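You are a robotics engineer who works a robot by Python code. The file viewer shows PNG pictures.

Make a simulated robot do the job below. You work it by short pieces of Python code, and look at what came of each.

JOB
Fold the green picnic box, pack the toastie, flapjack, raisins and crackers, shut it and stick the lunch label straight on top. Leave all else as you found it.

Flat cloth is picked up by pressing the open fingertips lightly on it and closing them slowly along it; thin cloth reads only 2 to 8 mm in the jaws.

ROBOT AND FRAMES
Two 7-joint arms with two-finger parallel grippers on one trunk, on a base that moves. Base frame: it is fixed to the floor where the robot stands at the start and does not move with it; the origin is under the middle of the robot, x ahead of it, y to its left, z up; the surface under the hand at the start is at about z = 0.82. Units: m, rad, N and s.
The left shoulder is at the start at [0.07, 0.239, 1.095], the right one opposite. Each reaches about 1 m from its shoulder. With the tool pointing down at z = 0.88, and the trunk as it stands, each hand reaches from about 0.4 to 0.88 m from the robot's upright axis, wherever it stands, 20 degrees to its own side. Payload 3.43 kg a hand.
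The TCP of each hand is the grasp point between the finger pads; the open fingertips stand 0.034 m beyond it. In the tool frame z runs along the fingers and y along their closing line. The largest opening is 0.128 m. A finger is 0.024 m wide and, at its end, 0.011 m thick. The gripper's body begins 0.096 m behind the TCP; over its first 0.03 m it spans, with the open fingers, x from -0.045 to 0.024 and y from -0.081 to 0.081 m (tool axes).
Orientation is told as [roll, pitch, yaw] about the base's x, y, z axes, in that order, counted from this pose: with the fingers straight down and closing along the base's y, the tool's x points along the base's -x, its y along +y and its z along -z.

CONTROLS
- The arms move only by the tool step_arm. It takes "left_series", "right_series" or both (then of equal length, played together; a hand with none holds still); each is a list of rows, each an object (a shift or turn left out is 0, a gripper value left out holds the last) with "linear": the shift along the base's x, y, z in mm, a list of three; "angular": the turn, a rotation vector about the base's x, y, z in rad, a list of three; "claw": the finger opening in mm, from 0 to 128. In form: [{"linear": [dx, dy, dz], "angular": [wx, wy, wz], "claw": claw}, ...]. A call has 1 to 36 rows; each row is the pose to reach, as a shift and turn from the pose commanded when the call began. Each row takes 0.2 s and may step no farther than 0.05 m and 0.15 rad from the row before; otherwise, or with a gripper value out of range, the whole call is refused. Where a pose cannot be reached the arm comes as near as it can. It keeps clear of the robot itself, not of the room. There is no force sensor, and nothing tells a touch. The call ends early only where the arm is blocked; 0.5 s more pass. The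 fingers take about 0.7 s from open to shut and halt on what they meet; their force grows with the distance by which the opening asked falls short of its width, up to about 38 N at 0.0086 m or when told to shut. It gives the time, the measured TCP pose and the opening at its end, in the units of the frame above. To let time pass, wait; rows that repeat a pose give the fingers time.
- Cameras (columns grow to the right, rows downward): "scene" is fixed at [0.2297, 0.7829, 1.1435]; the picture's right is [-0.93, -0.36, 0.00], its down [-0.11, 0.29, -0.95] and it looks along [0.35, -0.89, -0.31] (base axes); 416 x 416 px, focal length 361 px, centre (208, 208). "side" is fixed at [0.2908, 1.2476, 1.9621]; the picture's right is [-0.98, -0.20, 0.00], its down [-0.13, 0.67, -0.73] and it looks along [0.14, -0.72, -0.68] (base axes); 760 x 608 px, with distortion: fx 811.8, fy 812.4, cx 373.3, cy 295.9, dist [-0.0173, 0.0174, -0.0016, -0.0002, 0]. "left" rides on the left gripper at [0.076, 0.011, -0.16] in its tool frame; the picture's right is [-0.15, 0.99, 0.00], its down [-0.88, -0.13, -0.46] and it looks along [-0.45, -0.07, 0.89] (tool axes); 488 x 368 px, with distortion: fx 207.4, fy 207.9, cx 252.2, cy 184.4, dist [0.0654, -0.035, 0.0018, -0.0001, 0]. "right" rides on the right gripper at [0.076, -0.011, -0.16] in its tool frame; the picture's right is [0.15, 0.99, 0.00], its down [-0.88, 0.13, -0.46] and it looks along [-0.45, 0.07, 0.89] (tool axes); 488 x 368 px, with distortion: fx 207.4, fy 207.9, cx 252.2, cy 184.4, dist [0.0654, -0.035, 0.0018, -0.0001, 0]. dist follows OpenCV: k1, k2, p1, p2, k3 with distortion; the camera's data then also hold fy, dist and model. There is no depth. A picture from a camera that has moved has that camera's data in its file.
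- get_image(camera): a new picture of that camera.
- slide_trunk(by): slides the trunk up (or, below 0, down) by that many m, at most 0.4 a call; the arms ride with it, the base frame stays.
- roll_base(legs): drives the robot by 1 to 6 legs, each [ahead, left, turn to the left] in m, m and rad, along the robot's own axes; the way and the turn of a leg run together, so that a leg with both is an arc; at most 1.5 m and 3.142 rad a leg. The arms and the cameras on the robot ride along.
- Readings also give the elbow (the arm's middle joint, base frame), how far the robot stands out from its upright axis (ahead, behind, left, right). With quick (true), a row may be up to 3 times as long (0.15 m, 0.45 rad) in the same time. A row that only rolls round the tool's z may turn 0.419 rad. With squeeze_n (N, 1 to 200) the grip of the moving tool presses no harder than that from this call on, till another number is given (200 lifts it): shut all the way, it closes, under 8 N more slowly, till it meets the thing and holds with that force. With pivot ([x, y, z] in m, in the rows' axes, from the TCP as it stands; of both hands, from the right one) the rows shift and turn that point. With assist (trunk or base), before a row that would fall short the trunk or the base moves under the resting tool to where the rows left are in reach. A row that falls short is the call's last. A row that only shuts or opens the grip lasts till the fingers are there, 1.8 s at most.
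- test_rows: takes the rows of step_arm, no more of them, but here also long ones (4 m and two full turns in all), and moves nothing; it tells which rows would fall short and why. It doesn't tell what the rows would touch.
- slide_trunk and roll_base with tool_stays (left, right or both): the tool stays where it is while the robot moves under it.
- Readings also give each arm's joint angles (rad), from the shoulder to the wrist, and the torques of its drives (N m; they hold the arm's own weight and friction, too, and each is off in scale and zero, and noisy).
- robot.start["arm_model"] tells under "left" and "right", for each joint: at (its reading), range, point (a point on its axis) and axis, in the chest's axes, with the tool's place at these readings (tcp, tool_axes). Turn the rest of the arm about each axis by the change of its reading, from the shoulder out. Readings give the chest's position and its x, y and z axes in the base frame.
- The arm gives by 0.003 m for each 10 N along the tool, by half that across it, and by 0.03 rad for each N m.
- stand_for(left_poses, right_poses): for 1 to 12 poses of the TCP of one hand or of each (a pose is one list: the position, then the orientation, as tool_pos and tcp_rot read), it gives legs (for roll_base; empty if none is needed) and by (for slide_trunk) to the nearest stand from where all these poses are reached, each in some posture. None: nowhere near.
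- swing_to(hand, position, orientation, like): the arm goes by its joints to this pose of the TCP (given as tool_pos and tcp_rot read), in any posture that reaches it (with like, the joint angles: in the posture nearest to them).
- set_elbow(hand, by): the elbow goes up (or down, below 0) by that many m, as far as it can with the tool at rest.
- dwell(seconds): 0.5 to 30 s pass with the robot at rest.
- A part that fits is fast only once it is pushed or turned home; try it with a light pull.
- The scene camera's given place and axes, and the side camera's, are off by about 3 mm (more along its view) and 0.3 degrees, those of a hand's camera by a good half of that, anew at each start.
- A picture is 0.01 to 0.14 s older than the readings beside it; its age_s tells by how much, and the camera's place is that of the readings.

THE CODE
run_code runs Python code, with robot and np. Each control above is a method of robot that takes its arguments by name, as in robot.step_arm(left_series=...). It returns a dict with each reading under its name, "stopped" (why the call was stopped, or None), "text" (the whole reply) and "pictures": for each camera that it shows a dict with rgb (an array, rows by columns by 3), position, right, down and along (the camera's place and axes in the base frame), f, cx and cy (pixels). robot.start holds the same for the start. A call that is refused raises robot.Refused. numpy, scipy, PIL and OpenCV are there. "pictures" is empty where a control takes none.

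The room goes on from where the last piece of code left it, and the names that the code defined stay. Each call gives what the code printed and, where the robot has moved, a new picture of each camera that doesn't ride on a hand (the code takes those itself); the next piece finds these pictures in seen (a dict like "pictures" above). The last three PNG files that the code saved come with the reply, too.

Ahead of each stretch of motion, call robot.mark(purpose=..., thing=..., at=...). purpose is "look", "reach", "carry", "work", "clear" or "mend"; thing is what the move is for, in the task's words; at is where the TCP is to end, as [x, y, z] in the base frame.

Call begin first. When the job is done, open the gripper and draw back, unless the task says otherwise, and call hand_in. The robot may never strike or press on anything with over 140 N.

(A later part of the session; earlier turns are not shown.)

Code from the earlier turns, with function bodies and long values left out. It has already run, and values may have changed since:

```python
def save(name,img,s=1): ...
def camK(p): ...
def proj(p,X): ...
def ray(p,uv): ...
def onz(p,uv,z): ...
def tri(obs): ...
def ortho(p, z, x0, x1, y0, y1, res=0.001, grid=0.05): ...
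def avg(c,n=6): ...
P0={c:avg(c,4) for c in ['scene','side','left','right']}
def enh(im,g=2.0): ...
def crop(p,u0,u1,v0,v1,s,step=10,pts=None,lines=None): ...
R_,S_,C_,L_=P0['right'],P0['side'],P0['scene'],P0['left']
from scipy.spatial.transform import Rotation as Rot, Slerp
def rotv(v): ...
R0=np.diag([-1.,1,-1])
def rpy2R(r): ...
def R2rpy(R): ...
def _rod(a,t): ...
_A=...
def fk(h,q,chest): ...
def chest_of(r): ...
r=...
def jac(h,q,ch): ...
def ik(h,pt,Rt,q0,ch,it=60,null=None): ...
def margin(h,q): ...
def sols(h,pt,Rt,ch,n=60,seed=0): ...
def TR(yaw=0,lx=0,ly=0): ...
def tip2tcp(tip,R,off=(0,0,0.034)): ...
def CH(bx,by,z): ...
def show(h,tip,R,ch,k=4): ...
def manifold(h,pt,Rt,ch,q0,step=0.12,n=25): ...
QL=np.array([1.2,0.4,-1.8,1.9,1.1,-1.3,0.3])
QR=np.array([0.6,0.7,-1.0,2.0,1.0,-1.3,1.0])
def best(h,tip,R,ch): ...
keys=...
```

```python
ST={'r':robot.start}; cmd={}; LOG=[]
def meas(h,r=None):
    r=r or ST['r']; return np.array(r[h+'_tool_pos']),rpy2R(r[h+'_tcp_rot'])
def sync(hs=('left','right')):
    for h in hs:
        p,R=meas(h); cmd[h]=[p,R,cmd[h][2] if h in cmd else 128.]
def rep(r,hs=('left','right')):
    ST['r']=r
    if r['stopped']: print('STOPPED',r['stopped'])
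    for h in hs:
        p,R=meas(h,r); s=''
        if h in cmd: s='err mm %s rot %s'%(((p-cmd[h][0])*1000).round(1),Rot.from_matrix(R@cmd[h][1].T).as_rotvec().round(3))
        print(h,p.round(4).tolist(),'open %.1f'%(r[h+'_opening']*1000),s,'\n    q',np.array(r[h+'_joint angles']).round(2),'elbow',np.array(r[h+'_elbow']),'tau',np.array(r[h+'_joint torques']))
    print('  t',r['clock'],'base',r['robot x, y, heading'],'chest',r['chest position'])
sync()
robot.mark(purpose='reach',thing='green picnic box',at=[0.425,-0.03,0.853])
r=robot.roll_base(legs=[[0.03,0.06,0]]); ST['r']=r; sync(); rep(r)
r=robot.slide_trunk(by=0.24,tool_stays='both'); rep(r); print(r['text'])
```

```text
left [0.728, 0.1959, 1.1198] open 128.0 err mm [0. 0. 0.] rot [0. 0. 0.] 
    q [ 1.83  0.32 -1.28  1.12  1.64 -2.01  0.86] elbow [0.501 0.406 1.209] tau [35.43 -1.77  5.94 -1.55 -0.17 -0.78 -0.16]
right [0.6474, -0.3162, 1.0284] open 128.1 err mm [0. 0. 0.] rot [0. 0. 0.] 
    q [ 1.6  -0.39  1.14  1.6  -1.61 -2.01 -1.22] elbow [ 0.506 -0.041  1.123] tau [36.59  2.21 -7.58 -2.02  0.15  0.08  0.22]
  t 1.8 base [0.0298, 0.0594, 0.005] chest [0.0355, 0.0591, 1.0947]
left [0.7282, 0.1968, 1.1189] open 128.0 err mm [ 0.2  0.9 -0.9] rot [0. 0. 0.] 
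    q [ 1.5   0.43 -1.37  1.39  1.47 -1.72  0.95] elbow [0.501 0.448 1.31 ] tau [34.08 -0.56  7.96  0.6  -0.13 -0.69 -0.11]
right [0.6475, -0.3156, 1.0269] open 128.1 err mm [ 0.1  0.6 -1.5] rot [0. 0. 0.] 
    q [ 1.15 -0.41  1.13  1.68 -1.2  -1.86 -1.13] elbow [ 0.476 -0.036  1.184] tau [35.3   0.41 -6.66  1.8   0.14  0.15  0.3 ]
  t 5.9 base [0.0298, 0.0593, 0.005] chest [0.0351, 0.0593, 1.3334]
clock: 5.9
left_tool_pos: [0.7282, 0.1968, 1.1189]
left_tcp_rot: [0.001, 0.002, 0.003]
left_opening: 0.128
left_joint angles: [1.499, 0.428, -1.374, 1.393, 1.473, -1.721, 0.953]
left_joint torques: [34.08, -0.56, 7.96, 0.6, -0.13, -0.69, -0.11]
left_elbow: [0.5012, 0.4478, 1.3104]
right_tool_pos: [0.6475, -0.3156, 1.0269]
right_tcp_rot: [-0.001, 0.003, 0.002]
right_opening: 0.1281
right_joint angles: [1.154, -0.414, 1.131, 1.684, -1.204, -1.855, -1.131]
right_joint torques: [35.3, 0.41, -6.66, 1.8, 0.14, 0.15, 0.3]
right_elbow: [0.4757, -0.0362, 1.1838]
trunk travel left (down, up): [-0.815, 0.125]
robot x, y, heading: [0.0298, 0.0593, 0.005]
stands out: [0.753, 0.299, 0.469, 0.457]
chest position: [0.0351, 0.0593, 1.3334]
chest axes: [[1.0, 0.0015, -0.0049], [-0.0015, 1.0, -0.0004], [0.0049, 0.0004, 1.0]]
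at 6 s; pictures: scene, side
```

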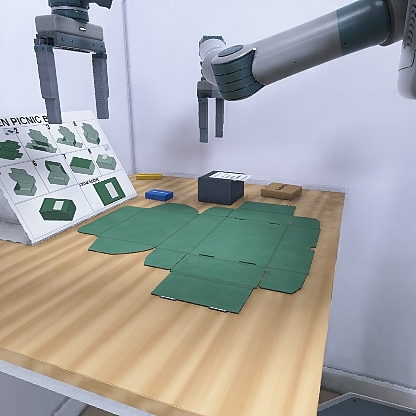

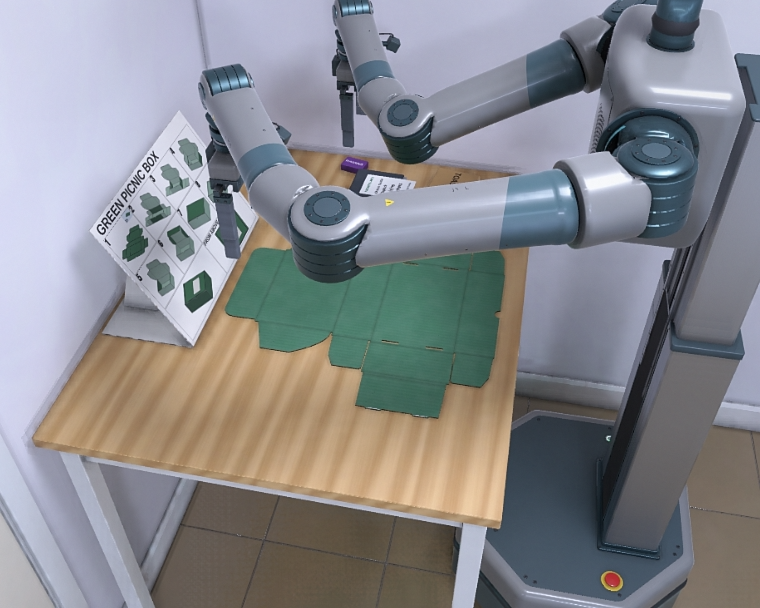

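```python
sync()
P1={c:avg(c,5) for c in ['scene','side','left','right']}
ch=chest_of(ST['r']); qr=np.array(ST['r']['right_joint angles']); ql=np.array(ST['r']['left_joint angles'])
RH1=TR(0,0,-15)
for tip,R in [((0.425,-0.03,0.88),RH1),((0.425,-0.03,0.82),RH1),((0.425,-0.03,0.82),TR(0,-28,-22))]:
    M=manifold('right',tip2tcp(tip,R),R,ch,QR,step=0.2)
    print(tip)
    for q in M: print('  ',q.round(2),fk('right',q,ch)[2][3],'%.2f'%margin('right',q).min())
q1=ik('right',tip2tcp((0.425,-0.03,0.88),RH1),RH1,[0.2,0.55,-0.6,2.2,0.8,-1.6,0.8],ch)[0];print(q1)
for s in np.linspace(0,1,9):
    p,R,pts,_=fk('right',qr+(q1-qr)*s,ch); print('%.2f'%s,p,'elb',pts[3],'wr',pts[5],R[:,2])
```

```text
(0.425, -0.03, 0.88)
   [ 1.76  0.38 -2.53  2.28  0.83 -0.58  2.2 ] [ 0.503 -0.32   1.386] 0.04
   [ 1.71  0.44 -2.44  2.28  0.91 -0.66  2.08] [ 0.496 -0.345  1.363] 0.13
   [ 1.64  0.51 -2.34  2.28  0.96 -0.75  1.98] [ 0.486 -0.368  1.338] 0.22
   [ 1.56  0.57 -2.23  2.28  1.   -0.84  1.89] [ 0.475 -0.389  1.31 ] 0.23
   [ 1.47  0.62 -2.11  2.28  1.02 -0.93  1.82] [ 0.462 -0.406  1.28 ] 0.23
   [ 1.37  0.66 -1.99  2.28  1.03 -1.03  1.75] [ 0.447 -0.419  1.251] 0.23
   [ 1.27  0.69 -1.86  2.28  1.04 -1.12  1.69] [ 0.432 -0.428  1.221] 0.23
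   [ 1.16  0.71 -1.73  2.28  1.04 -1.2   1.63] [ 0.416 -0.434  1.192] 0.23
   [ 1.06  0.72 -1.6   2.28  1.04 -1.29  1.58] [ 0.4   -0.436  1.163] 0.23
   [ 0.95  0.71 -1.46  2.28  1.03 -1.38  1.53] [ 0.383 -0.435  1.135] 0.23
   [ 0.84  0.7  -1.33  2.28  1.01 -1.46  1.47] [ 0.365 -0.431  1.107] 0.23
   [ 0.74  0.67 -1.2   2.28  1.   -1.55  1.42] [ 0.347 -0.423  1.079] 0.23
   [ 0.63  0.64 -1.07  2.28  0.97 -1.64  1.36] [ 0.327 -0.411  1.052] 0.23
   [ 0.54  0.59 -0.95  2.28  0.94 -1.73  1.29] [ 0.308 -0.395  1.025] 0.23
   [ 0.45  0.53 -0.83  2.28  0.9  -1.82  1.22] [ 0.288 -0.375  1.   ] 0.18
   [ 0.38  0.46 -0.72  2.28  0.85 -1.92  1.14] [ 0.268 -0.351  0.977] 0.09
   [ 0.31  0.38 -0.62  2.28  0.79 -2.    1.05] [ 0.249 -0.322  0.957] 0.00
(0.425, -0.03, 0.82)
   [ 1.63  0.35 -2.56  2.18  0.7  -0.57  2.26] [ 0.51  -0.309  1.333] 0.01
   [ 1.59  0.41 -2.48  2.18  0.78 -0.63  2.13] [ 0.501 -0.333  1.314] 0.09
   [ 1.52  0.48 -2.38  2.18  0.84 -0.71  2.01] [ 0.49  -0.356  1.292] 0.18
   [ 1.45  0.54 -2.28  2.18  0.88 -0.79  1.91] [ 0.476 -0.377  1.267] 0.29
   [ 1.37  0.59 -2.16  2.18  0.91 -0.87  1.82] [ 0.46  -0.396  1.241] 0.33
   [ 1.28  0.63 -2.04  2.18  0.93 -0.96  1.74] [ 0.443 -0.41   1.214] 0.33
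   [ 1.18  0.67 -1.91  2.18  0.94 -1.04  1.66] [ 0.425 -0.421  1.188] 0.33
   [ 1.07  0.69 -1.78  2.18  0.94 -1.13  1.59] [ 0.406 -0.428  1.161] 0.33
   [ 0.97  0.7  -1.65  2.18  0.94 -1.21  1.53] [ 0.386 -0.432  1.135] 0.33
   [ 0.86  0.7  -1.51  2.18  0.93 -1.29  1.47] [ 0.366 -0.432  1.109] 0.33
   [ 0.76  0.69 -1.38  2.18  0.91 -1.37  1.4 ] [ 0.345 -0.429  1.083] 0.33
   [ 0.65  0.67 -1.24  2.18  0.89 -1.45  1.34] [ 0.324 -0.422  1.058] 0.33
   [ 0.55  0.64 -1.11  2.18  0.87 -1.53  1.27] [ 0.302 -0.412  1.033] 0.33
   [ 0.46  0.59 -0.99  2.18  0.84 -1.61  1.2 ] [ 0.28  -0.397  1.009] 0.33
   [ 0.37  0.54 -0.87  2.18  0.8  -1.69  1.12] [ 0.258 -0.378  0.987] 0.31
   [ 0.29  0.47 -0.75  2.18  0.75 -1.78  1.04] [ 0.236 -0.355  0.966] 0.23
   [ 0.22  0.4  -0.65  2.18  0.69 -1.85  0.94] [ 0.215 -0.328  0.947] 0.15
   [ 0.16  0.32 -0.55  2.18  0.62 -1.93  0.84] [ 0.195 -0.298  0.932] 0.08
   [ 0.12  0.23 -0.46  2.18  0.55 -1.99  0.74] [ 0.178 -0.265  0.92 ] 0.01
(0.425, -0.03, 0.82)
   [ 1.34  0.47 -2.5   2.37 -0.05 -1.21  2.52] [ 0.475 -0.356  1.219] 0.06
   [ 1.27  0.55 -2.4   2.37 -0.02 -1.21  2.39] [ 0.454 -0.383  1.198] 0.15
   [ 1.19  0.61 -2.28  2.37  0.01 -1.2   2.26] [ 0.431 -0.406  1.177] 0.15
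   [ 1.1   0.67 -2.17  2.37  0.03 -1.21  2.15] [ 0.406 -0.424  1.156] 0.15
   [ 1.    0.71 -2.04  2.37  0.06 -1.21  2.03] [ 0.382 -0.437  1.136] 0.15
   [ 0.9   0.74 -1.91  2.37  0.08 -1.22  1.93] [ 0.357 -0.447  1.116] 0.15
   [ 0.79  0.77 -1.78  2.37  0.1  -1.23  1.82] [ 0.331 -0.454  1.097] 0.15
   [ 0.68  0.78 -1.65  2.37  0.12 -1.24  1.72] [ 0.306 -0.457  1.078] 0.15
   [ 0.58  0.78 -1.52  2.37  0.14 -1.25  1.62] [ 0.28  -0.458  1.06 ] 0.15
   [ 0.47  0.77 -1.39  2.37  0.15 -1.26  1.52] [ 0.254 -0.455  1.042] 0.15
   [ 0.36  0.75 -1.25  2.37  0.17 -1.28  1.42] [ 0.228 -0.449  1.024] 0.15
   [ 0.26  0.72 -1.12  2.37  0.18 -1.3   1.32] [ 0.201 -0.44   1.007] 0.15
   [ 0.16  0.68 -1.    2.37  0.19 -1.32  1.21] [ 0.173 -0.427  0.989] 0.15
   [ 0.06  0.62 -0.88  2.37  0.2  -1.34  1.1 ] [ 0.145 -0.409  0.973] 0.15
   [-0.02  0.56 -0.76  2.37  0.21 -1.36  0.98] [ 0.116 -0.387  0.958] 0.15
   [-0.1   0.48 -0.65  2.37  0.22 -1.39  0.85] [ 0.089 -0.36   0.944] 0.15
   [-0.16  0.39 -0.54  2.37  0.22 -1.42  0.73] [ 0.063 -0.328  0.932] 0.15
   [-0.22  0.29 -0.45  2.37  0.22 -1.45  0.6 ] [ 0.04  -0.291  0.923] 0.15
   [-0.26  0.19 -0.35  2.37  0.21 -1.47  0.46] [ 0.021 -0.251  0.917] 0.15
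   [-0.3   0.08 -0.27  2.37  0.2  -1.5   0.33] [ 0.005 -0.208  0.916] 0.15
   [-0.32 -0.03 -0.18  2.37  0.19 -1.53  0.19] [-0.005 -0.163  0.917] 0.15
   [-0.34 -0.14 -0.1   2.37  0.17 -1.55  0.05] [-0.01  -0.117  0.923] 0.15
   [-0.35 -0.26 -0.02  2.37  0.15 -1.58 -0.09] [-0.01  -0.071  0.933] 0.15
   [-0.34 -0.37  0.06  2.37  0.13 -1.6  -0.23] [-0.004 -0.027  0.946] 0.03
[ 0.338  0.416 -0.664  2.284  0.818 -1.966  1.092]
0.00 [ 0.642 -0.317  1.031] elb [ 0.475 -0.034  1.183] wr [ 0.642 -0.317  1.267] [ 0.004 -0.    -1.   ]
0.12 [ 0.672 -0.367  1.072] elb [ 0.471 -0.073  1.145] wr [ 0.619 -0.335  1.3  ] [ 0.225 -0.135 -0.965]
0.25 [ 0.699 -0.385  1.119] elb [ 0.459 -0.112  1.108] wr [ 0.601 -0.329  1.326] [ 0.42  -0.238 -0.876]
0.38 [ 0.722 -0.364  1.155] elb [ 0.44  -0.15   1.073] wr [ 0.586 -0.303  1.337] [ 0.578 -0.262 -0.773]
0.50 [ 0.733 -0.307  1.164] elb [ 0.414 -0.188  1.041] wr [ 0.572 -0.262  1.33 ] [ 0.683 -0.191 -0.705]
0.62 [ 0.72  -0.225  1.135] elb [ 0.382 -0.225  1.013] wr [ 0.555 -0.214  1.303] [ 0.701 -0.048 -0.711]
0.75 [ 0.668 -0.139  1.071] elb [ 0.344 -0.262  0.99 ] wr [ 0.527 -0.167  1.258] [ 0.599  0.116 -0.792]
0.88 [ 0.569 -0.072  0.988] elb [ 0.302 -0.298  0.974] wr [ 0.485 -0.127  1.201] [ 0.358  0.235 -0.904]
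1.00 [ 0.425 -0.039  0.913] elb [ 0.257 -0.335  0.965] wr [ 0.425 -0.1    1.141] [-0.     0.259 -0.966]
at 6 s; pictures: none, as the robot has not moved
```

```python
save('a.png',crop(P1['side'],420,760,380,608,4,20))
for z in (0.25,0.3): print(z,onz(P1['side'],[(550,412),(690,530),(683,545)],z))
print(onz(S_,[(549,394),(637,590),(703,542),(530,578)],0.28))
print('leg',onz(S_,[(462,527),(486,531)],0.77))
```

```text
0.25 [[ 0.095 -0.21   0.25 ]
 [-0.246  0.088  0.25 ]
 [-0.226  0.132  0.25 ]]
0.3 [[ 0.101 -0.167  0.3  ]
 [-0.23   0.122  0.3  ]
 [-0.211  0.165  0.3  ]]
[[ 0.104 -0.247  0.28 ]
 [-0.109  0.285  0.28 ]
 [-0.263  0.135  0.28 ]
 [ 0.124  0.301  0.28 ]]
leg [[0.288 0.507 0.77 ]
 [0.248 0.507 0.77 ]]
at 6 s; pictures: a.png
```

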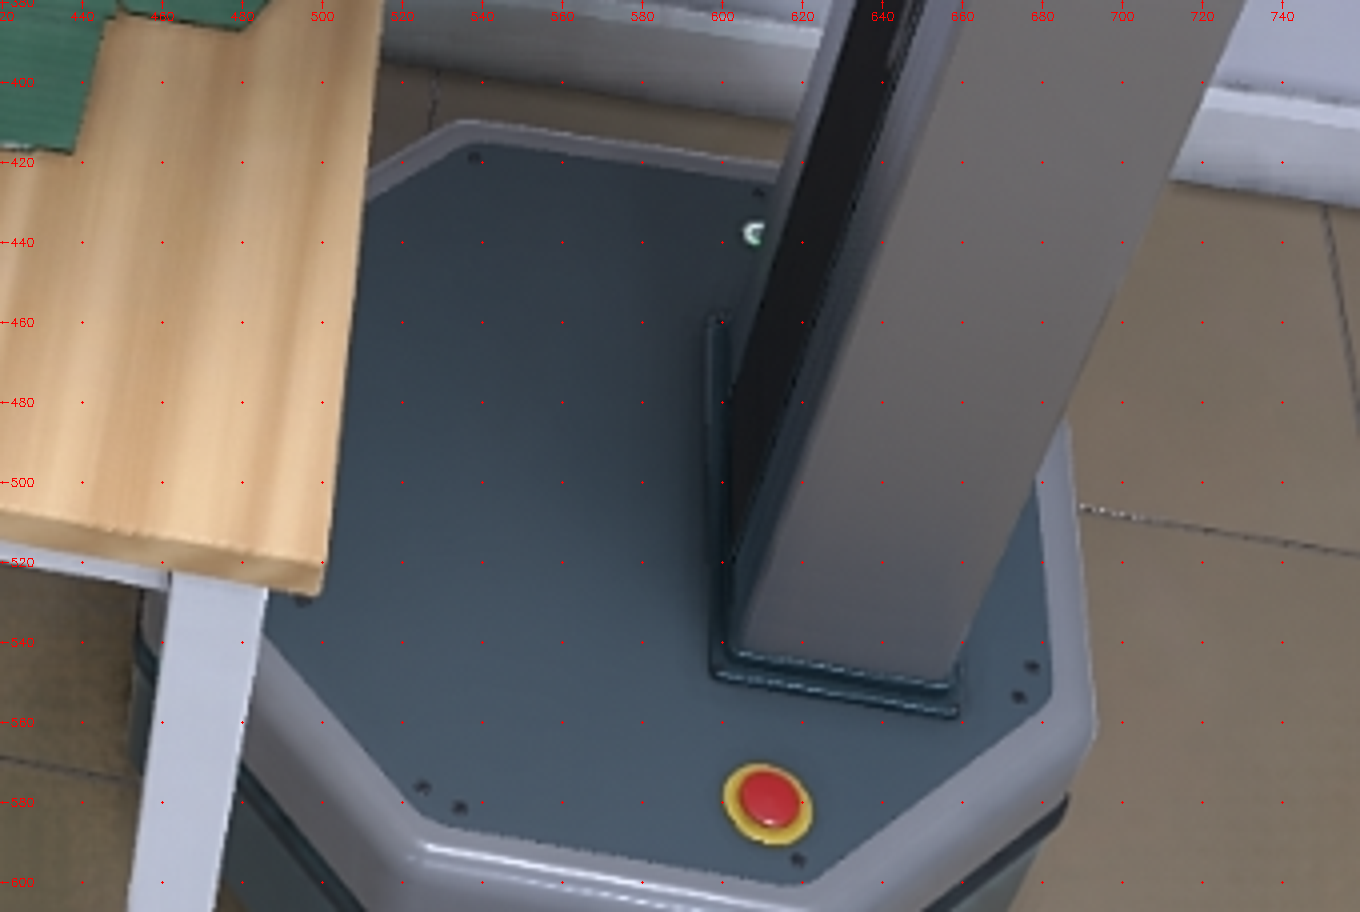

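```python
robot.mark(purpose='reach',thing='green picnic box',at=[0.425,-0.039,0.853])
r=robot.roll_base(legs=[[-0.01,0.09,-0.005]]); ST['r']=r; sync(); rep(r)
ch=chest_of(r); qr=np.array(r['right_joint angles'])
pt=tip2tcp((0.425,-0.03,0.88),RH1)
M=manifold('right',pt,RH1,ch,QR,step=0.1)
q1=min(M,key=lambda q:abs(fk('right',q,ch)[2][3][2]-1.06)); print(q1,fk('right',q1,ch)[2][3])
ok=True
for s in np.linspace(0,1,9):
    p,R,pts,_=fk('right',qr+(q1-qr)*s,ch); print('%.2f'%s,p,'elb',pts[3],'wr',pts[5])
    ok&=min(p[1],pts[3][1],pts[5][1])>-0.38 and p[2]>0.9
if ok:
    r=robot.swing_to(hand='right',position=pt.tolist(),orientation=R2rpy(RH1).tolist(),like=q1.tolist()); cmd['right'][:2]=[pt,RH1]; rep(r)
    P2={c:avg(c,4) for c in ['left','right']}
    save('a.png',P2['right']['rgb'],2.5)
```

```text
left [0.7183, 0.2853, 1.1181] open 128.0 err mm [0. 0. 0.] rot [0. 0. 0.] 
    q [ 1.5   0.43 -1.37  1.39  1.48 -1.72  0.95] elbow [0.494 0.539 1.312] tau [35.83 -1.12  7.73  0.72  0.04 -0.78 -0.08]
right [0.6358, -0.2259, 1.0276] open 128.1 err mm [0. 0. 0.] rot [0. 0. 0.] 
    q [ 1.15 -0.42  1.13  1.69 -1.21 -1.86 -1.13] elbow [0.465 0.06  1.186] tau [35.87  0.33 -5.89  3.65 -0.02  0.02  0.12]
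  t 7.9 base [0.019, 0.1554, 0.004] chest [0.025, 0.1517, 1.3333]
[ 0.456  0.789 -0.792  2.28   1.047 -1.645  1.105] [ 0.249 -0.376  1.058]
0.00 [ 0.63  -0.226  1.031] elb [0.464 0.056 1.183] wr [ 0.629 -0.227  1.267]
0.12 [ 0.667 -0.31   1.094] elb [ 0.467 -0.002  1.149] wr [ 0.602 -0.263  1.316]
0.25 [ 0.698 -0.352  1.17 ] elb [ 0.459 -0.06   1.117] wr [ 0.579 -0.267  1.355]
0.38 [ 0.725 -0.34   1.234] elb [ 0.44  -0.118  1.088] wr [ 0.563 -0.246  1.376]
0.50 [ 0.744 -0.278  1.256] elb [ 0.414 -0.174  1.066] wr [ 0.551 -0.208  1.372]
0.62 [ 0.74  -0.19   1.219] elb [ 0.379 -0.229  1.05 ] wr [ 0.54  -0.166  1.341]
0.75 [ 0.693 -0.104  1.127] elb [ 0.339 -0.281  1.042] wr [ 0.519 -0.129  1.285]
0.88 [ 0.587 -0.05   1.01 ] elb [ 0.295 -0.33   1.044] wr [ 0.482 -0.105  1.214]
1.00 [ 0.425 -0.039  0.913] elb [ 0.249 -0.376  1.058] wr [ 0.425 -0.1    1.141]
left [0.7182, 0.2854, 1.1184] open 128.0 err mm [-0.1  0.1  0.3] rot [0. 0. 0.] 
    q [ 1.5   0.43 -1.38  1.39  1.47 -1.72  0.95] elbow [0.494 0.539 1.311] tau [34.62 -2.36  7.97 -0.26 -0.07 -0.75 -0.14]
right [0.4251, -0.0389, 0.9126] open 128.1 err mm [ 0.1 -0.1 -0.2] rot [ 0.005 -0.001  0.001] 
    q [ 0.45  0.79 -0.79  2.3   1.04 -1.64  1.11] elbow [ 0.248 -0.376  1.057] tau [15.7  14.71  7.12  6.3   0.    0.32  0.29]
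  t 14.8 base [0.019, 0.1555, 0.004] chest [0.0248, 0.1502, 1.3323]
at 15 s; pictures: scene, side, a.png
```

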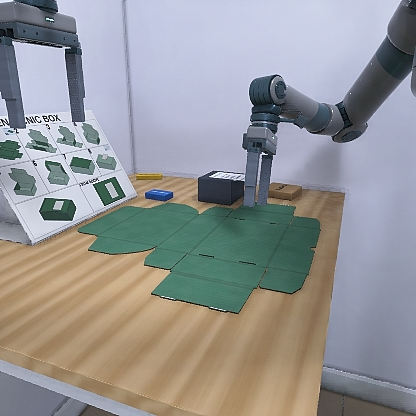

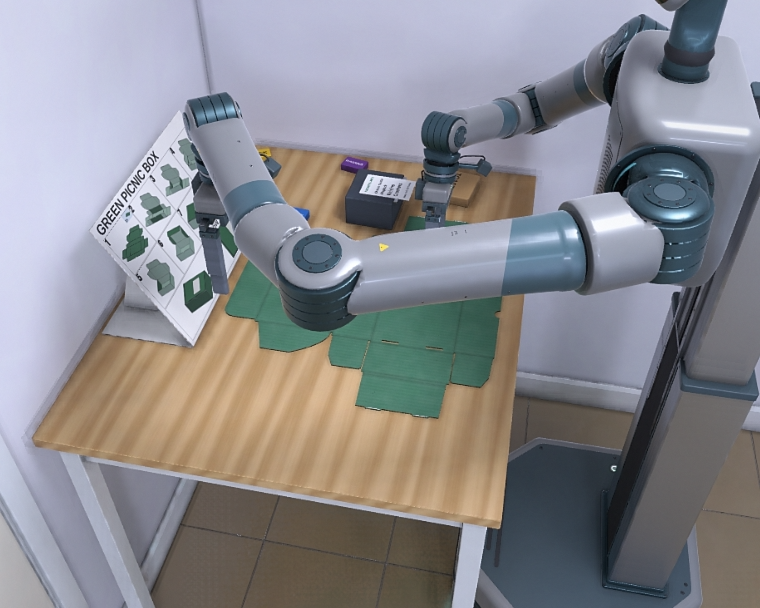

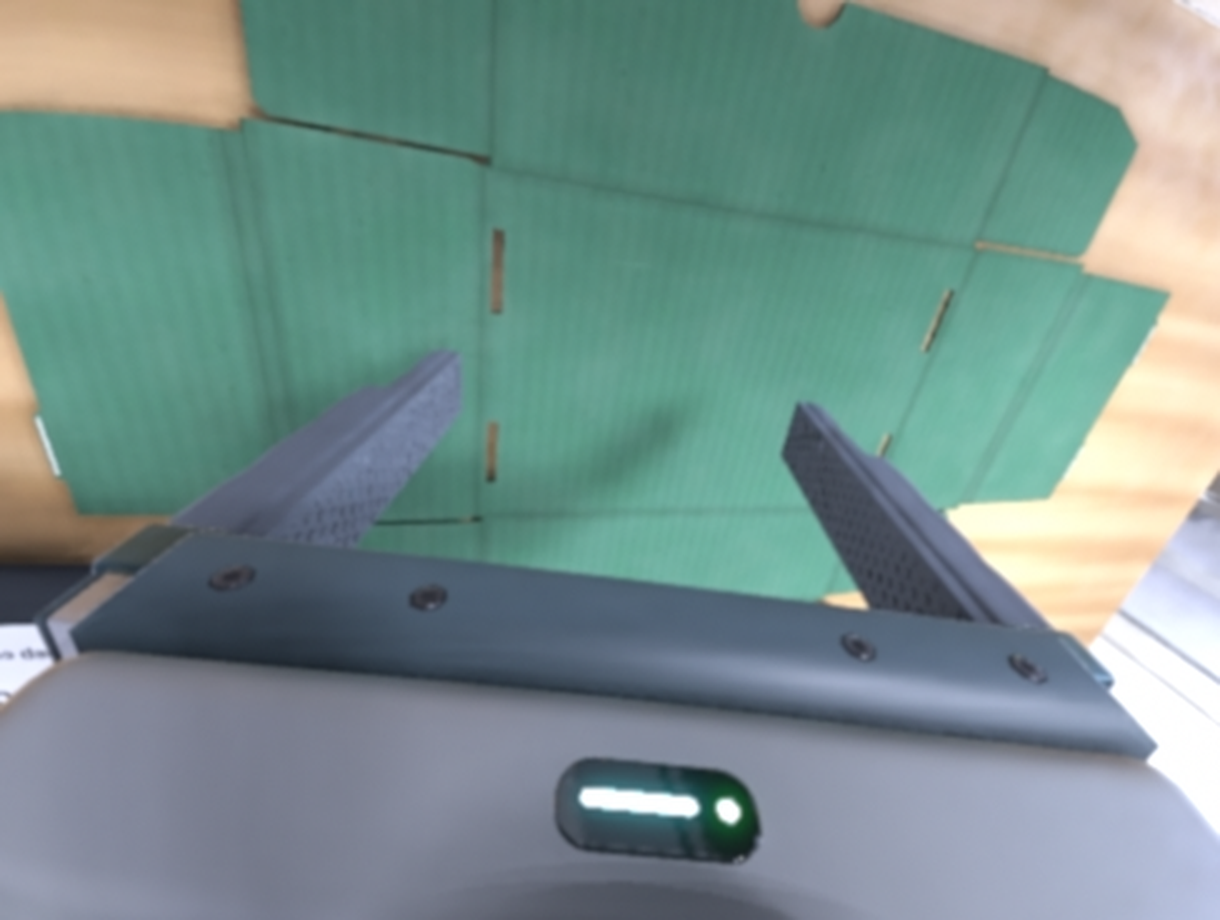

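```python
from scipy.optimize import least_squares
from scipy.ndimage import map_coordinates, gaussian_filter
D0=dict(a=0.0815,b=0.1245,fw=0.1595,bw=0.160,lid=0.3195,tuck=0.391,eh=0.1222,et=0.1995,lh=0.114,lt=0.183,r1=0.203,r2=0.209,it=0.286,tw=0.109)
def blank_lines(D):
    a,b=D['a'],D['b'];L=[]
    for s in (1,-1): L.append(('c',(s*a,-0.11),(s*a,0.11)))
    L.append(('c',(D['bw'],-0.1),(D['bw'],0.1)));L.append(('c',(D['lid'],-0.1),(D['lid'],0.1)))
    L.append(('e',(-D['fw'],-0.11),(-D['fw'],-0.02)));L.append(('e',(-D['fw'],0.02),(-D['fw'],0.11)));L.append(('e',(D['tuck'],-0.08),(D['tuck'],0.08)))
    for s in (1,-1):
        L.append(('c',(-0.02,s*b),(0.02,s*b)))
        for t in (1,-1):
            L.append(('c',(t*0.09,s*D['eh']),(t*0.15,s*D['eh'])));L.append(('e',(t*0.09,s*D['et']),(t*0.135,s*D['et'])))
        L.append(('c',(0.175,s*D['lh']),(0.305,s*D['lh'])));L.append(('e',(0.235,s*D['lt']),(0.283,s*D['lt'])))
        L.append(('e',(-0.02,s*D['it']),(0.02,s*D['it'])));L.append(('e',(0.328,s*D['tw']),(0.368,s*D['tw'])))
    return L
def b2w(B,uv,h=0):
    uv=np.atleast_2d(uv);c,s=np.cos(B[2]),np.sin(B[2])
    return np.c_[B[0]+c*uv[:,0]-s*uv[:,1],B[1]+s*uv[:,0]+c*uv[:,1],np.full(len(uv),B[3]+h)]
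CAL={c:np.zeros(6) for c in ['scene','side','left','right']}
def cal(p,c,x=None):
    x=CAL[c] if x is None else x
    R=np.array([p['right'],p['down'],p['along']],float);q=dict(p)
    q['position']=np.array(p['position'])+R.T@x[:3];R2=rotv(x[3:])@R
    q['right'],q['down'],q['along']=R2; return q
def detect(p,B,D,rng=0.006,only=None):
    im=p['rgb'].astype(float);G=im[...,1];Hh=(im[...,1]-im[...,0])/(im.sum(2)+30);out=[]
    for k,(t,A,Bq) in enumerate(blank_lines(D)):
        if only is not None and k not in only: continue
        A=np.array(A);Bq=np.array(Bq);Ln=np.linalg.norm(Bq-A);d=(Bq-A)/Ln;n=np.array([-d[1],d[0]]);m=max(1,int(round(Ln/0.035)))
        for j in range(m):
            ss=np.linspace(j/m,(j+1)/m,24);oo=np.arange(-rng,rng+1e-9,0.0002)
            U=A+ss[:,None,None]*(Bq-A)+oo[None,:,None]*n
            uv=proj(p,b2w(B,U.reshape(-1,2)))
            if uv.min()<2 or uv[:,0].max()>im.shape[1]-3 or uv[:,1].max()>im.shape[0]-3: continue
            g=map_coordinates(G,uv.T[::-1],order=3).reshape(24,-1).mean(0);hh=map_coordinates(Hh,uv.T[::-1],order=3).reshape(24,-1)
            hm=hh.mean(0)
            if t=='c':
                if hh.min()<0.07: continue
                g=g-np.polyval(np.polyfit(oo,g,1),oo);gs=gaussian_filter(g,3);i=np.argmin(gs)
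                if gs[i]>-1.5 or i<4 or i>len(oo)-5: continue
            else:
                if max(hh[:,0].min(),hh[:,-1].min())<0.07 or min(hh[:,0].max(),hh[:,-1].max())>-0.02: continue
                i=np.argmax(np.abs(np.gradient(gaussian_filter(g*0+hm,3))))
                if i<4 or i>len(oo)-5: continue
            s=(j+.5)/m; out.append((k,s,proj(p,b2w(B,A+s*(Bq-A)+oo[i]*n))[0],t))
    return out
views=[(c,P[c]) for P in (P0,P1,P2) for c in P]
B=np.array([0.4305,0.040,0.0,0.819]);D=dict(D0);keysD=list(D0)
cams=['scene','side','left','right']
for it in range(3):
    OB=[(c,p,detect(cal(p,c),B,D)) for c,p in views]
    def res(x,sep=False):
        Bx=x[:4];Dx=dict(zip(keysD,x[4:18]));L=blank_lines(Dx);out=[]
        for c,p,ob in OB:
            if not ob: continue
            q=cal(p,c,x[18+6*cams.index(c):24+6*cams.index(c)])
            k=[o[0] for o in ob];s=np.array([o[1] for o in ob])[:,None];A=np.array([L[i][1] for i in k]);E=np.array([L[i][2] for i in k])
            u0=proj(q,b2w(Bx,A+s*(E-A)));u1=proj(q,b2w(Bx,A+(s+0.01)*(E-A)));d=u1-u0;d/=np.linalg.norm(d,axis=1)[:,None]
            e=np.array([o[2] for o in ob])-u0;w=np.array([0.3 if o[3]=='c' else 0.7 for o in ob])
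            out.append((e[:,0]*d[:,1]-e[:,1]*d[:,0])/w)
        if sep: return out
        pr=[x[18+6*i:24+6*i]/(np.array([.003,.003,.005,.005,.005,.005])*(1 if i<2 else 0.55)) for i in range(4)]
        return np.concatenate(out+pr)
    x=least_squares(res,np.r_[B,[D[k] for k in keysD],np.concatenate([CAL[c] for c in cams])],loss='soft_l1',x_scale=1e-3).x
    B=x[:4];D=dict(zip(keysD,x[4:18]))
    for i,c in enumerate(cams): CAL[c]=x[18+6*i:24+6*i]
print('B',B.round(4).tolist());print({k:round(v*1000,1) for k,v in D.items()})
for c in cams: print(c,CAL[c]*1000)
print([(len(o),round(float(o.std()),2)) for o in res(x,True)])
```

```text
B [0.4324, 0.0414, -0.0004, 0.8237]
{'a': np.float64(81.3), 'b': np.float64(126.1), 'fw': np.float64(159.0), 'bw': np.float64(159.6), 'lid': np.float64(319.2), 'tuck': np.float64(390.5), 'eh': np.float64(122.8), 'et': np.float64(200.4), 'lh': np.float64(114.4), 'lt': np.float64(183.0), 'r1': np.float64(-16288.3), 'r2': np.float64(-408.4), 'it': np.float64(287.8), 'tw': np.float64(109.4)}
scene [ 1.625  0.977 -1.892 -2.483  1.533  3.439]
side [ 1.927 -0.127 -0.047 -0.487  2.335  2.144]
left [-0.588  0.959 -3.891  1.291 -4.879  6.247]
right [ 0.064  0.735  0.205  2.682 -5.412  1.847]
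[(57, 0.23), (42, 0.35), (37, 0.46), (18, 0.77), (56, 0.24), (50, 0.28), (31, 0.75), (18, 0.89), (36, 0.67), (19, 0.37)]
at 15 s; pictures: none, as the robot has not moved
```

```python
D['r1'],D['r2']=0.2045,0.2105
from scipy.interpolate import PchipInterpolator
def path(start,wps,v=0.18,w=0.55,n=None,ease=True,smooth=True):
    """start,wps: (pos,R,claw); gives poses at 0.2 s steps along a smooth way through them"""
    W=[start]+[list(x) for x in wps]
    for i in range(1,len(W)):
        W[i]=[np.array(W[i][0],float),W[i-1][1] if W[i][1] is None else W[i][1],W[i-1][2] if W[i][2] is None else W[i][2]]
    T=[0]
    for a,b in zip(W[:-1],W[1:]):
        T.append(T[-1]+max(np.linalg.norm(b[0]-a[0])/v,Rot.from_matrix(b[1]@a[1].T).magnitude()/w,abs(b[2]-a[2])/170.,0.02))
    T=np.array(T);Pm=np.array([x[0] for x in W])
    fp=PchipInterpolator(T,Pm) if smooth and len(W)>2 else (lambda t:np.array([np.interp(t,T,Pm[:,k]) for k in range(3)]))
    sl=Slerp(T,Rot.from_matrix([x[1] for x in W]));C=[x[2] for x in W]
    N=n or max(1,int(np.ceil(T[-1]/0.2))+(1 if ease else 0))
    while True:
        wt=np.ones(N)
        if ease and N>2: wt[0]=wt[-1]=0.5
        ts=np.minimum(np.cumsum(wt)/wt.sum()*T[-1],T[-1])
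        out=[[np.array(fp(t)),sl(t).as_matrix(),float(np.interp(t,T,C))] for t in ts]
        seq=[start]+out
        if all(np.linalg.norm(b[0]-a[0])<0.049 and Rot.from_matrix(b[1]@a[1].T).magnitude()<0.148 for a,b in zip(seq[:-1],seq[1:])): return out
        N+=1
def rows_of(h,seq):
    p0,Rr,_=cmd[h]
    return [dict(linear=((p-p0)*1000).round(3).tolist(),angular=Rot.from_matrix(R@Rr.T).as_rotvec().round(5).tolist(),claw=round(float(np.clip(c,0,128)),2)) for p,R,c in seq]
def pad(S):
    n=max(len(s) for s in S.values()); return {h:list(s)+[s[-1]]*(n-len(s)) for h,s in S.items()},n
def test(**S):
    S,n=pad(S);k=int(np.ceil(n/36)); idx=sorted(set(list(range(k-1,n,k))+[n-1]))[-36:]
    t=robot.test_rows(**{h+'_series':rows_of(h,[s[i] for i in idx]) for h,s in S.items()})['text']; print('TEST',n,'rows:',t); return 'short' not in t
def go(squeeze=None,quiet=False,**S):
    S,n=pad(S);i=0
    while i<n:
        m=min(36,n-i) if n-i<=36 or n-i>72 else (n-i+1)//2
        kw={h+'_series':rows_of(h,s[i:i+m]) for h,s in S.items()}
        if squeeze: kw['squeeze_n']=squeeze
        r=robot.step_arm(**kw);ST['r']=r;LOG.append(r['text'])
        for h,s in S.items(): cmd[h]=[s[i+m-1][0].copy(),s[i+m-1][1].copy(),s[i+m-1][2]]
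        i+=m
        if r['stopped']: print(r['text']);break
    if not quiet: rep(r)
    return r
def tipof(h,off=(0,0,0.034)):
    p,R=meas(h); return p+R@np.array(off)
robot.mark(purpose='reach',thing='green picnic box',at=tip2tcp((0.425,-0.03,0.82),RH1).tolist())
s=path(cmd['right'],[(tip2tcp((0.425,-0.03,0.845),RH1),RH1,0)],v=0.1)
s+=path(s[-1],[(tip2tcp((0.425,-0.03,0.820),RH1),RH1,0)],v=0.05)
if test(right=s):
    r=go(right=s); print(tipof('right')); print(r['text'])
```

```text
TEST 9 rows: every row is in reach
left [0.7174, 0.2843, 1.1208] open 128.0 err mm [-0.9 -1.   2.7] rot [0. 0. 0.] 
    q [ 1.5   0.43 -1.38  1.39  1.47 -1.72  0.95] elbow [0.494 0.539 1.311] tau [35.23 -1.42  8.53 -0.35 -0.21 -0.64 -0.16]
right [0.4254, -0.0391, 0.8565] open 0.0 err mm [ 0.4 -0.3  3.7] rot [0.001 0.002 0.001] 
    q [ 0.38  0.78 -0.83  2.19  0.95 -1.54  1.03] elbow [ 0.228 -0.375  1.042] tau [10.88 13.18  4.12  2.41  0.03 -0.09  0.35]
  t 16.9 base [0.019, 0.1555, 0.004] chest [0.023, 0.152, 1.3322]
[ 0.425 -0.03   0.824]
clock: 16.9
left_tool_pos: [0.7174, 0.2843, 1.1208]
left_tcp_rot: [-0.001, 0.002, -0.002]
left_opening: 0.128
left_joint angles: [1.499, 0.426, -1.375, 1.386, 1.473, -1.721, 0.948]
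left_joint torques: [35.23, -1.42, 8.53, -0.35, -0.21, -0.64, -0.16]
left_elbow: [0.4936, 0.5394, 1.3107]
right_tool_pos: [0.4254, -0.0391, 0.8565]
right_tcp_rot: [0.263, 0.002, 0.001]
right_opening: 0.0
right_joint angles: [0.379, 0.782, -0.831, 2.194, 0.948, -1.541, 1.028]
right_joint torques: [10.88, 13.18, 4.12, 2.41, 0.03, -0.09, 0.35]
right_elbow: [0.2283, -0.3749, 1.0424]
right joints allow a turn about the tool's z of: [2.443, -4.363]
trunk travel left (down, up): [-0.814, 0.126]
robot x, y, heading: [0.019, 0.1555, 0.004]
stands out: [0.752, 0.299, 0.467, 0.608]
chest position: [0.023, 0.152, 1.3322]
chest axes: [[1.0, -0.0027, -0.0029], [0.0027, 1.0, 0.0003], [0.0029, -0.0003, 1.0]]
at 17 s; pictures: scene, side
```

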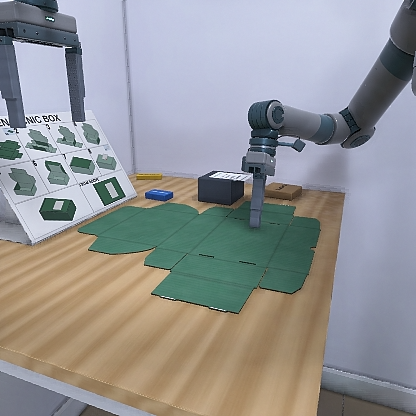

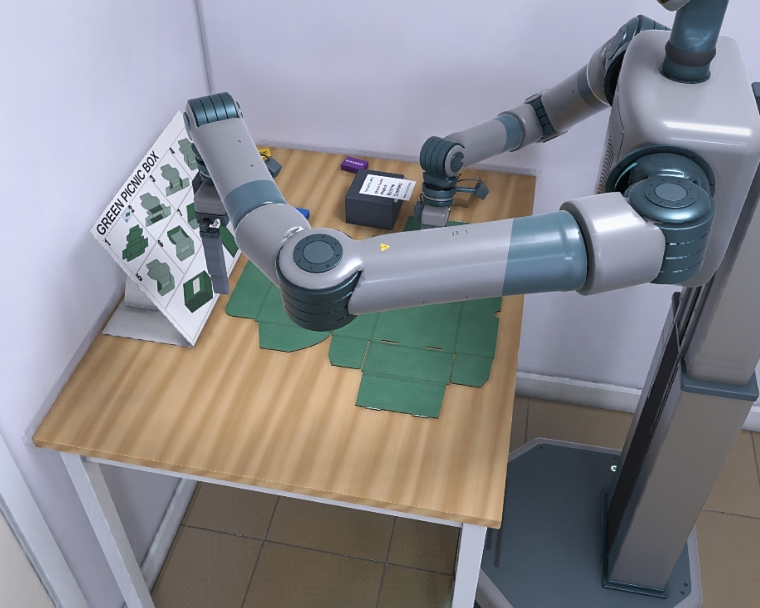

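```python
ZT=0.820
RF=TR(-90,-1.5); CN=(0,-0.064,0.034)
sl=path(cmd['left'],[((0.50,0.27,1.0),TR(-45),128),(tip2tcp((0.255,0.218,0.86),RF,CN),RF,128)],v=0.18)
sr=path(cmd['right'],[(cmd['right'][0]+[-0.01,0.09,0],None,0)],v=0.05)
if test(left=sl,right=sr):
    robot.mark(purpose='work',thing='green picnic box (slide it clear of the label stand)',at=sr[-1][0].tolist())
    r=go(left=sl,right=sr); print(tipof('right'),tipof('left',CN))
    P3={c:avg(c,4) for c in cams}
    save('a.png',P3['left']['rgb'],2.5);save('b.png',P3['right']['rgb'],2.5)
```

```text
TEST 16 rows: every row is in reach
left [0.3177, 0.2184, 0.8968] open 128.0 err mm [-0.4  0.4  1.1] rot [ 0.    -0.003  0.003] 
    q [ 1.09  0.4  -1.84  2.42  0.91 -1.64  0.5 ] elbow [0.447 0.528 1.133] tau [20.9  -0.8   4.94  3.48 -0.06 -0.83  0.03]
right [0.4158, 0.0492, 0.8575] open 0.0 err mm [ 0.8 -2.   4.7] rot [-0.007 -0.002 -0.002] 
    q [ 0.43  0.57 -0.93  2.2   0.82 -1.67  1.17] elbow [ 0.259 -0.298  1.   ] tau [11.07  5.26  3.4   3.84  0.55  0.73  0.5 ]
  t 21.1 base [0.019, 0.1555, 0.004] chest [0.023, 0.1502, 1.3325]
[0.416 0.058 0.825] [0.255 0.218 0.861]
at 21 s; pictures: scene, side, a.png, b.png
```

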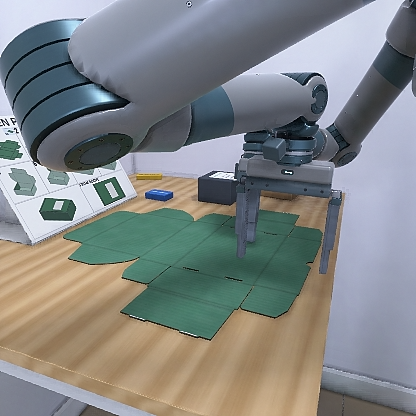

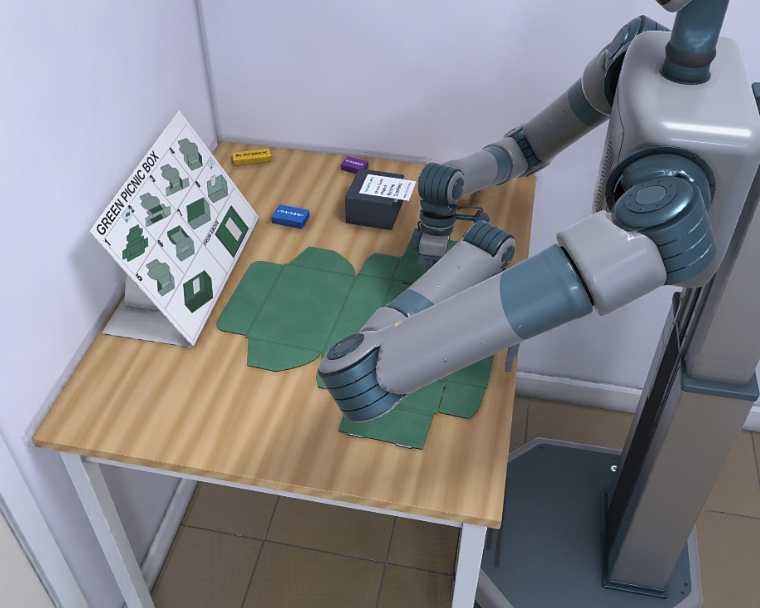

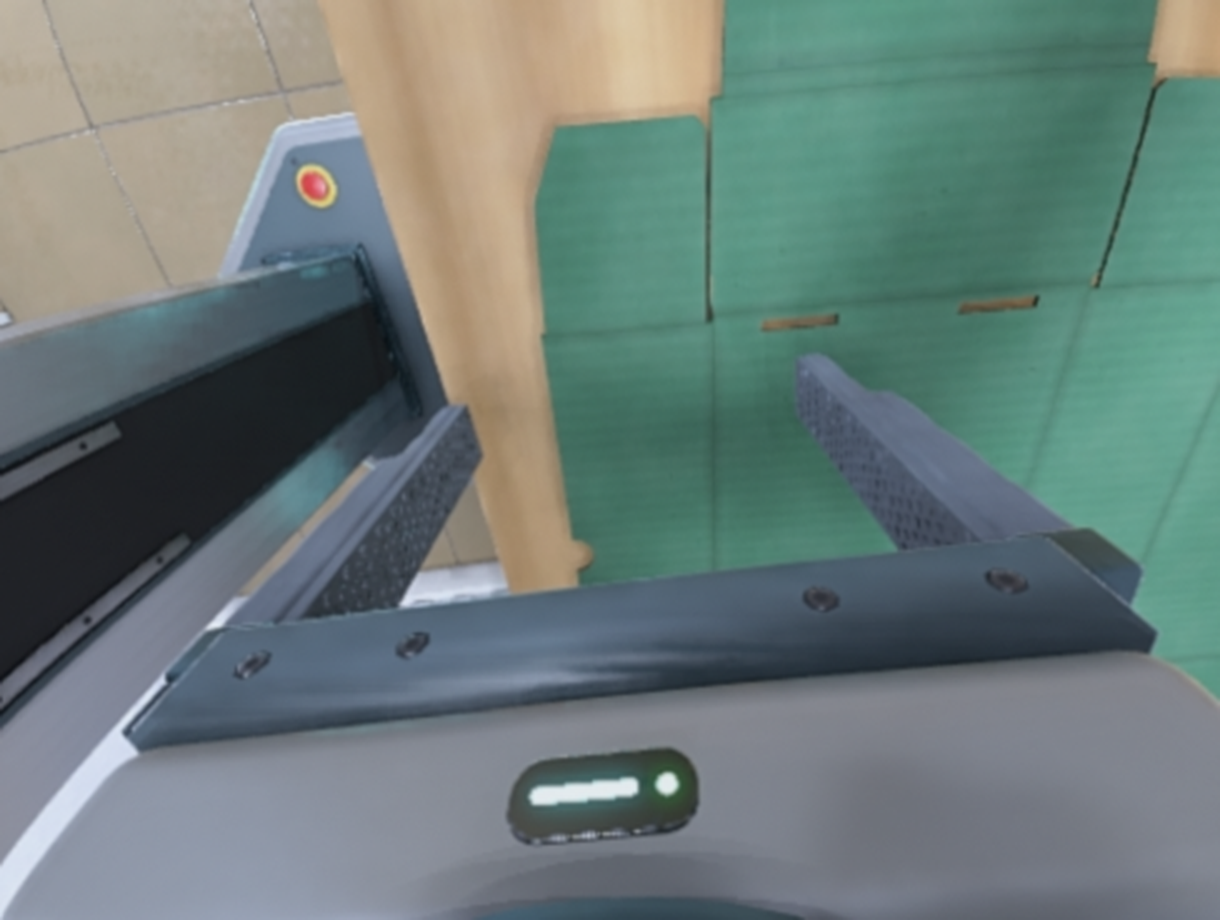

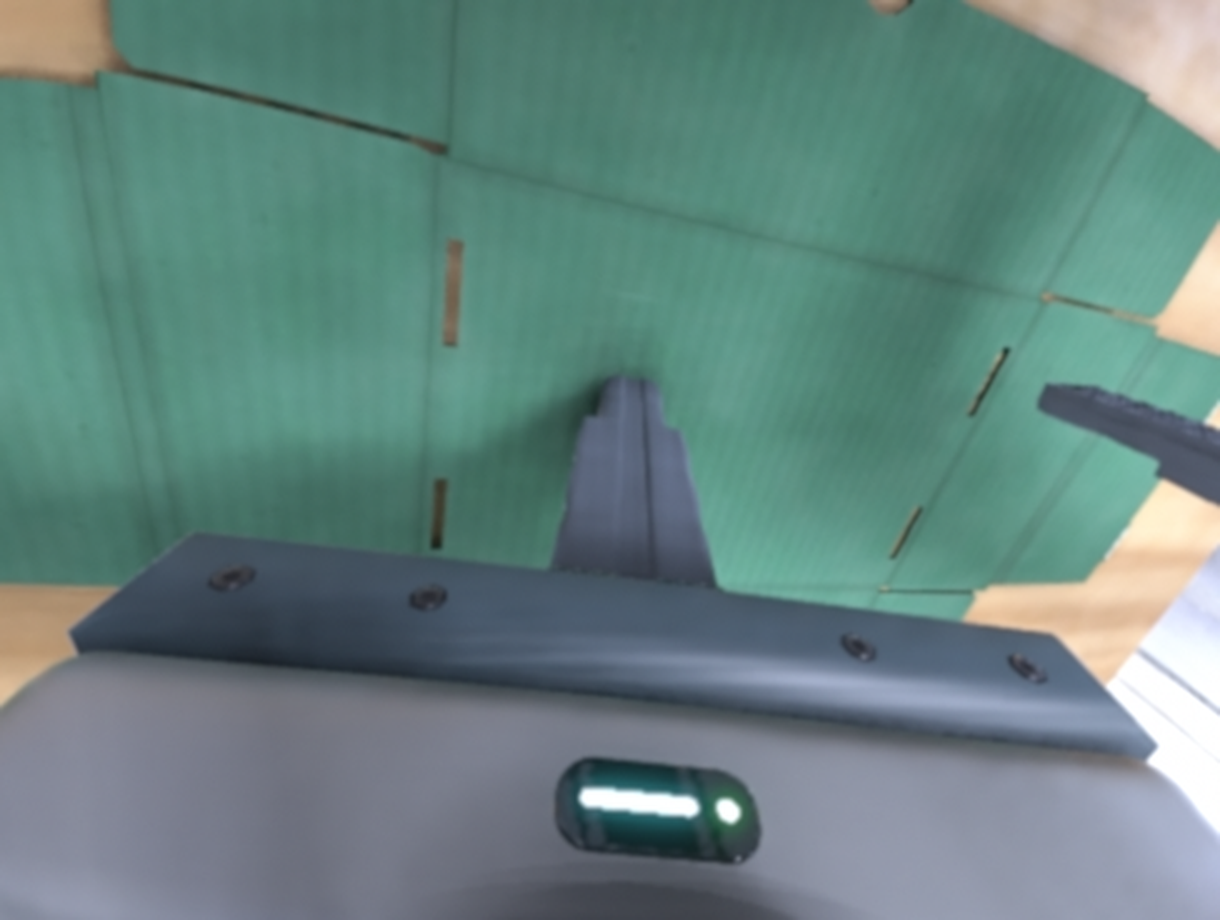

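```python
def lineres(q,ob,Bx,Dx):
    L=blank_lines(Dx)
    k=[o[0] for o in ob];s=np.array([o[1] for o in ob])[:,None];A=np.array([L[i][1] for i in k]);E=np.array([L[i][2] for i in k])
    u0=proj(q,b2w(Bx,A+s*(E-A)));u1=proj(q,b2w(Bx,A+(s+0.01)*(E-A)));d=u1-u0;d/=np.linalg.norm(d,axis=1)[:,None]
    e=np.array([o[2] for o in ob])-u0;w=np.array([0.3 if o[3]=='c' else 0.7 for o in ob])
    return (e[:,0]*d[:,1]-e[:,1]*d[:,0])/w
def fitB(P,B,only=None,cs=None):
    B=np.array(B)
    for rng in (0.008,0.006,0.005):
        OB=[(cal(P[c],c),detect(cal(P[c],c),B,D,rng,only)) for c in (cs or P)]; OB=[o for o in OB if o[1]]
        f=lambda x:np.concatenate([lineres(q,ob,np.r_[x,B[3]],D) for q,ob in OB])
        s=least_squares(f,B[:3],loss='soft_l1',x_scale=1e-3);B=np.r_[s.x,B[3]]
    print('B',B.round(4).tolist(),'n',len(s.fun),'rms %.2f'%s.fun.std()); return B
q=cal(P3['left'],'left'); c1=onz(q,[(710/2.5,320/2.5),(1096/2.5,287/2.5)],0.822); print(c1)
ang=np.arctan2(*(c1[1]-c1[0])[1::-1]); ctr=c1.mean(0)[:2]-0.124*np.array([-np.sin(ang),np.cos(ang)]);print(ang,ctr)
B0=B.copy();B1=fitB(P3,[*ctr,ang,0.8225])
keysD=[k for k in D0 if k not in('r1','r2')];nD=len(keysD)
views=[(c,P[c],0) for P in (P0,P1,P2) for c in P]+[(c,P3[c],1) for c in P3]
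for it in range(2):
    OB=[(c,p,g,detect(cal(p,c),[B0,B1][g],D)) for c,p,g in views]
    def res(x,sep=False):
        Bs=[np.r_[x[:3],x[6]],np.r_[x[3:6],x[6]]];Dx=dict(D);Dx.update(zip(keysD,x[7:7+nD]));o=7+nD
        out=[lineres(cal(p,c,x[o+6*cams.index(c):o+6+6*cams.index(c)]),ob,Bs[g],Dx) for c,p,g,ob in OB if ob]
        if sep: return out
        return np.concatenate(out+[x[o+6*i:o+6+6*i]/(np.array([.003,.003,.005,.005,.005,.005])*(1 if i<2 else 0.55)) for i in range(4)]+[[(x[6]-0.8225)/0.0007]])
    x=least_squares(res,np.r_[B0[:3],B1[:3],B1[3],[D[k] for k in keysD],np.concatenate([CAL[c] for c in cams])],loss='soft_l1',x_scale=1e-3).x
    B0=np.r_[x[:3],x[6]];B1=np.r_[x[3:6],x[6]];D.update(zip(keysD,x[7:7+nD]))
    for i,c in enumerate(cams): CAL[c]=x[7+nD+6*i:13+nD+6*i]
B=B1;print(B0.round(4).tolist(),B1.round(4).tolist());print({k:round(float(v)*1000,1) for k,v in D.items()})
for c in cams: print(c,CAL[c]*1000)
print([(len(o),round(float(o.std()),2)) for o in res(x,True)])
def fingers(h,w=None,r=None):
    p,R=meas(h,r);w=(r or ST['r'])[h+'_opening'] if w is None else w;L=[]
    for s in (1,-1):
        L.append([p+R@np.array(x) for x in [(-.012,s*w/2,-.03),(-.012,s*w/2,.034),(.012,s*w/2,.034),(.012,s*w/2,-.03)]])
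        L.append([p+R@np.array(x) for x in [(.012,s*w/2,.034),(.012,s*(w/2+.011),.034),(.012,s*(w/2+.011),0)]])
    return L
BL=[b2w(B,[l[1],l[2]]) for l in blank_lines(D)]
save('a.png',crop(cal(P3['left'],'left'),150,370,90,250,7,0,lines=BL+fingers('left')))
save('b.png',crop(cal(P3['right'],'right'),215,290,135,200,14,0,lines=fingers('right')))
save('c.png',crop(cal(P3['right'],'right'),405,488,135,215,14,0,lines=fingers('left')))
```

```text
[[0.359 0.241 0.822]
 [0.529 0.23  0.822]]
-0.06583062004136742 [0.436 0.111]
B [0.4316, 0.1098, -0.0701, 0.8225] n 111 rms 1.67
[0.4346, 0.0415, -0.0019, 0.8225] [0.4333, 0.1097, -0.0662, 0.8225]
{'a': 81.5, 'b': 126.1, 'fw': 159.2, 'bw': 159.7, 'lid': 319.3, 'tuck': 390.6, 'eh': 122.7, 'et': 200.1, 'lh': 114.3, 'lt': 183.0, 'r1': 204.5, 'r2': 210.5, 'it': 287.9, 'tw': 109.5}
scene [-1.273  1.451 -1.131 -2.123  0.713  2.856]
side [ 0.114 -1.321  0.138  0.521  2.63   0.952]
left [-0.193  2.64  -1.174  1.209 -3.594  5.032]
right [ 0.571  1.496  1.587  4.966 -3.32   2.579]
[(57, 0.23), (42, 0.35), (37, 0.53), (18, 0.71), (56, 0.23), (50, 0.3), (31, 0.81), (18, 0.77), (36, 0.77), (19, 0.56), (57, 0.31), (39, 0.35), (14, 0.73), (12, 0.63)]
at 21 s; pictures: a.png, b.png, c.png
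```

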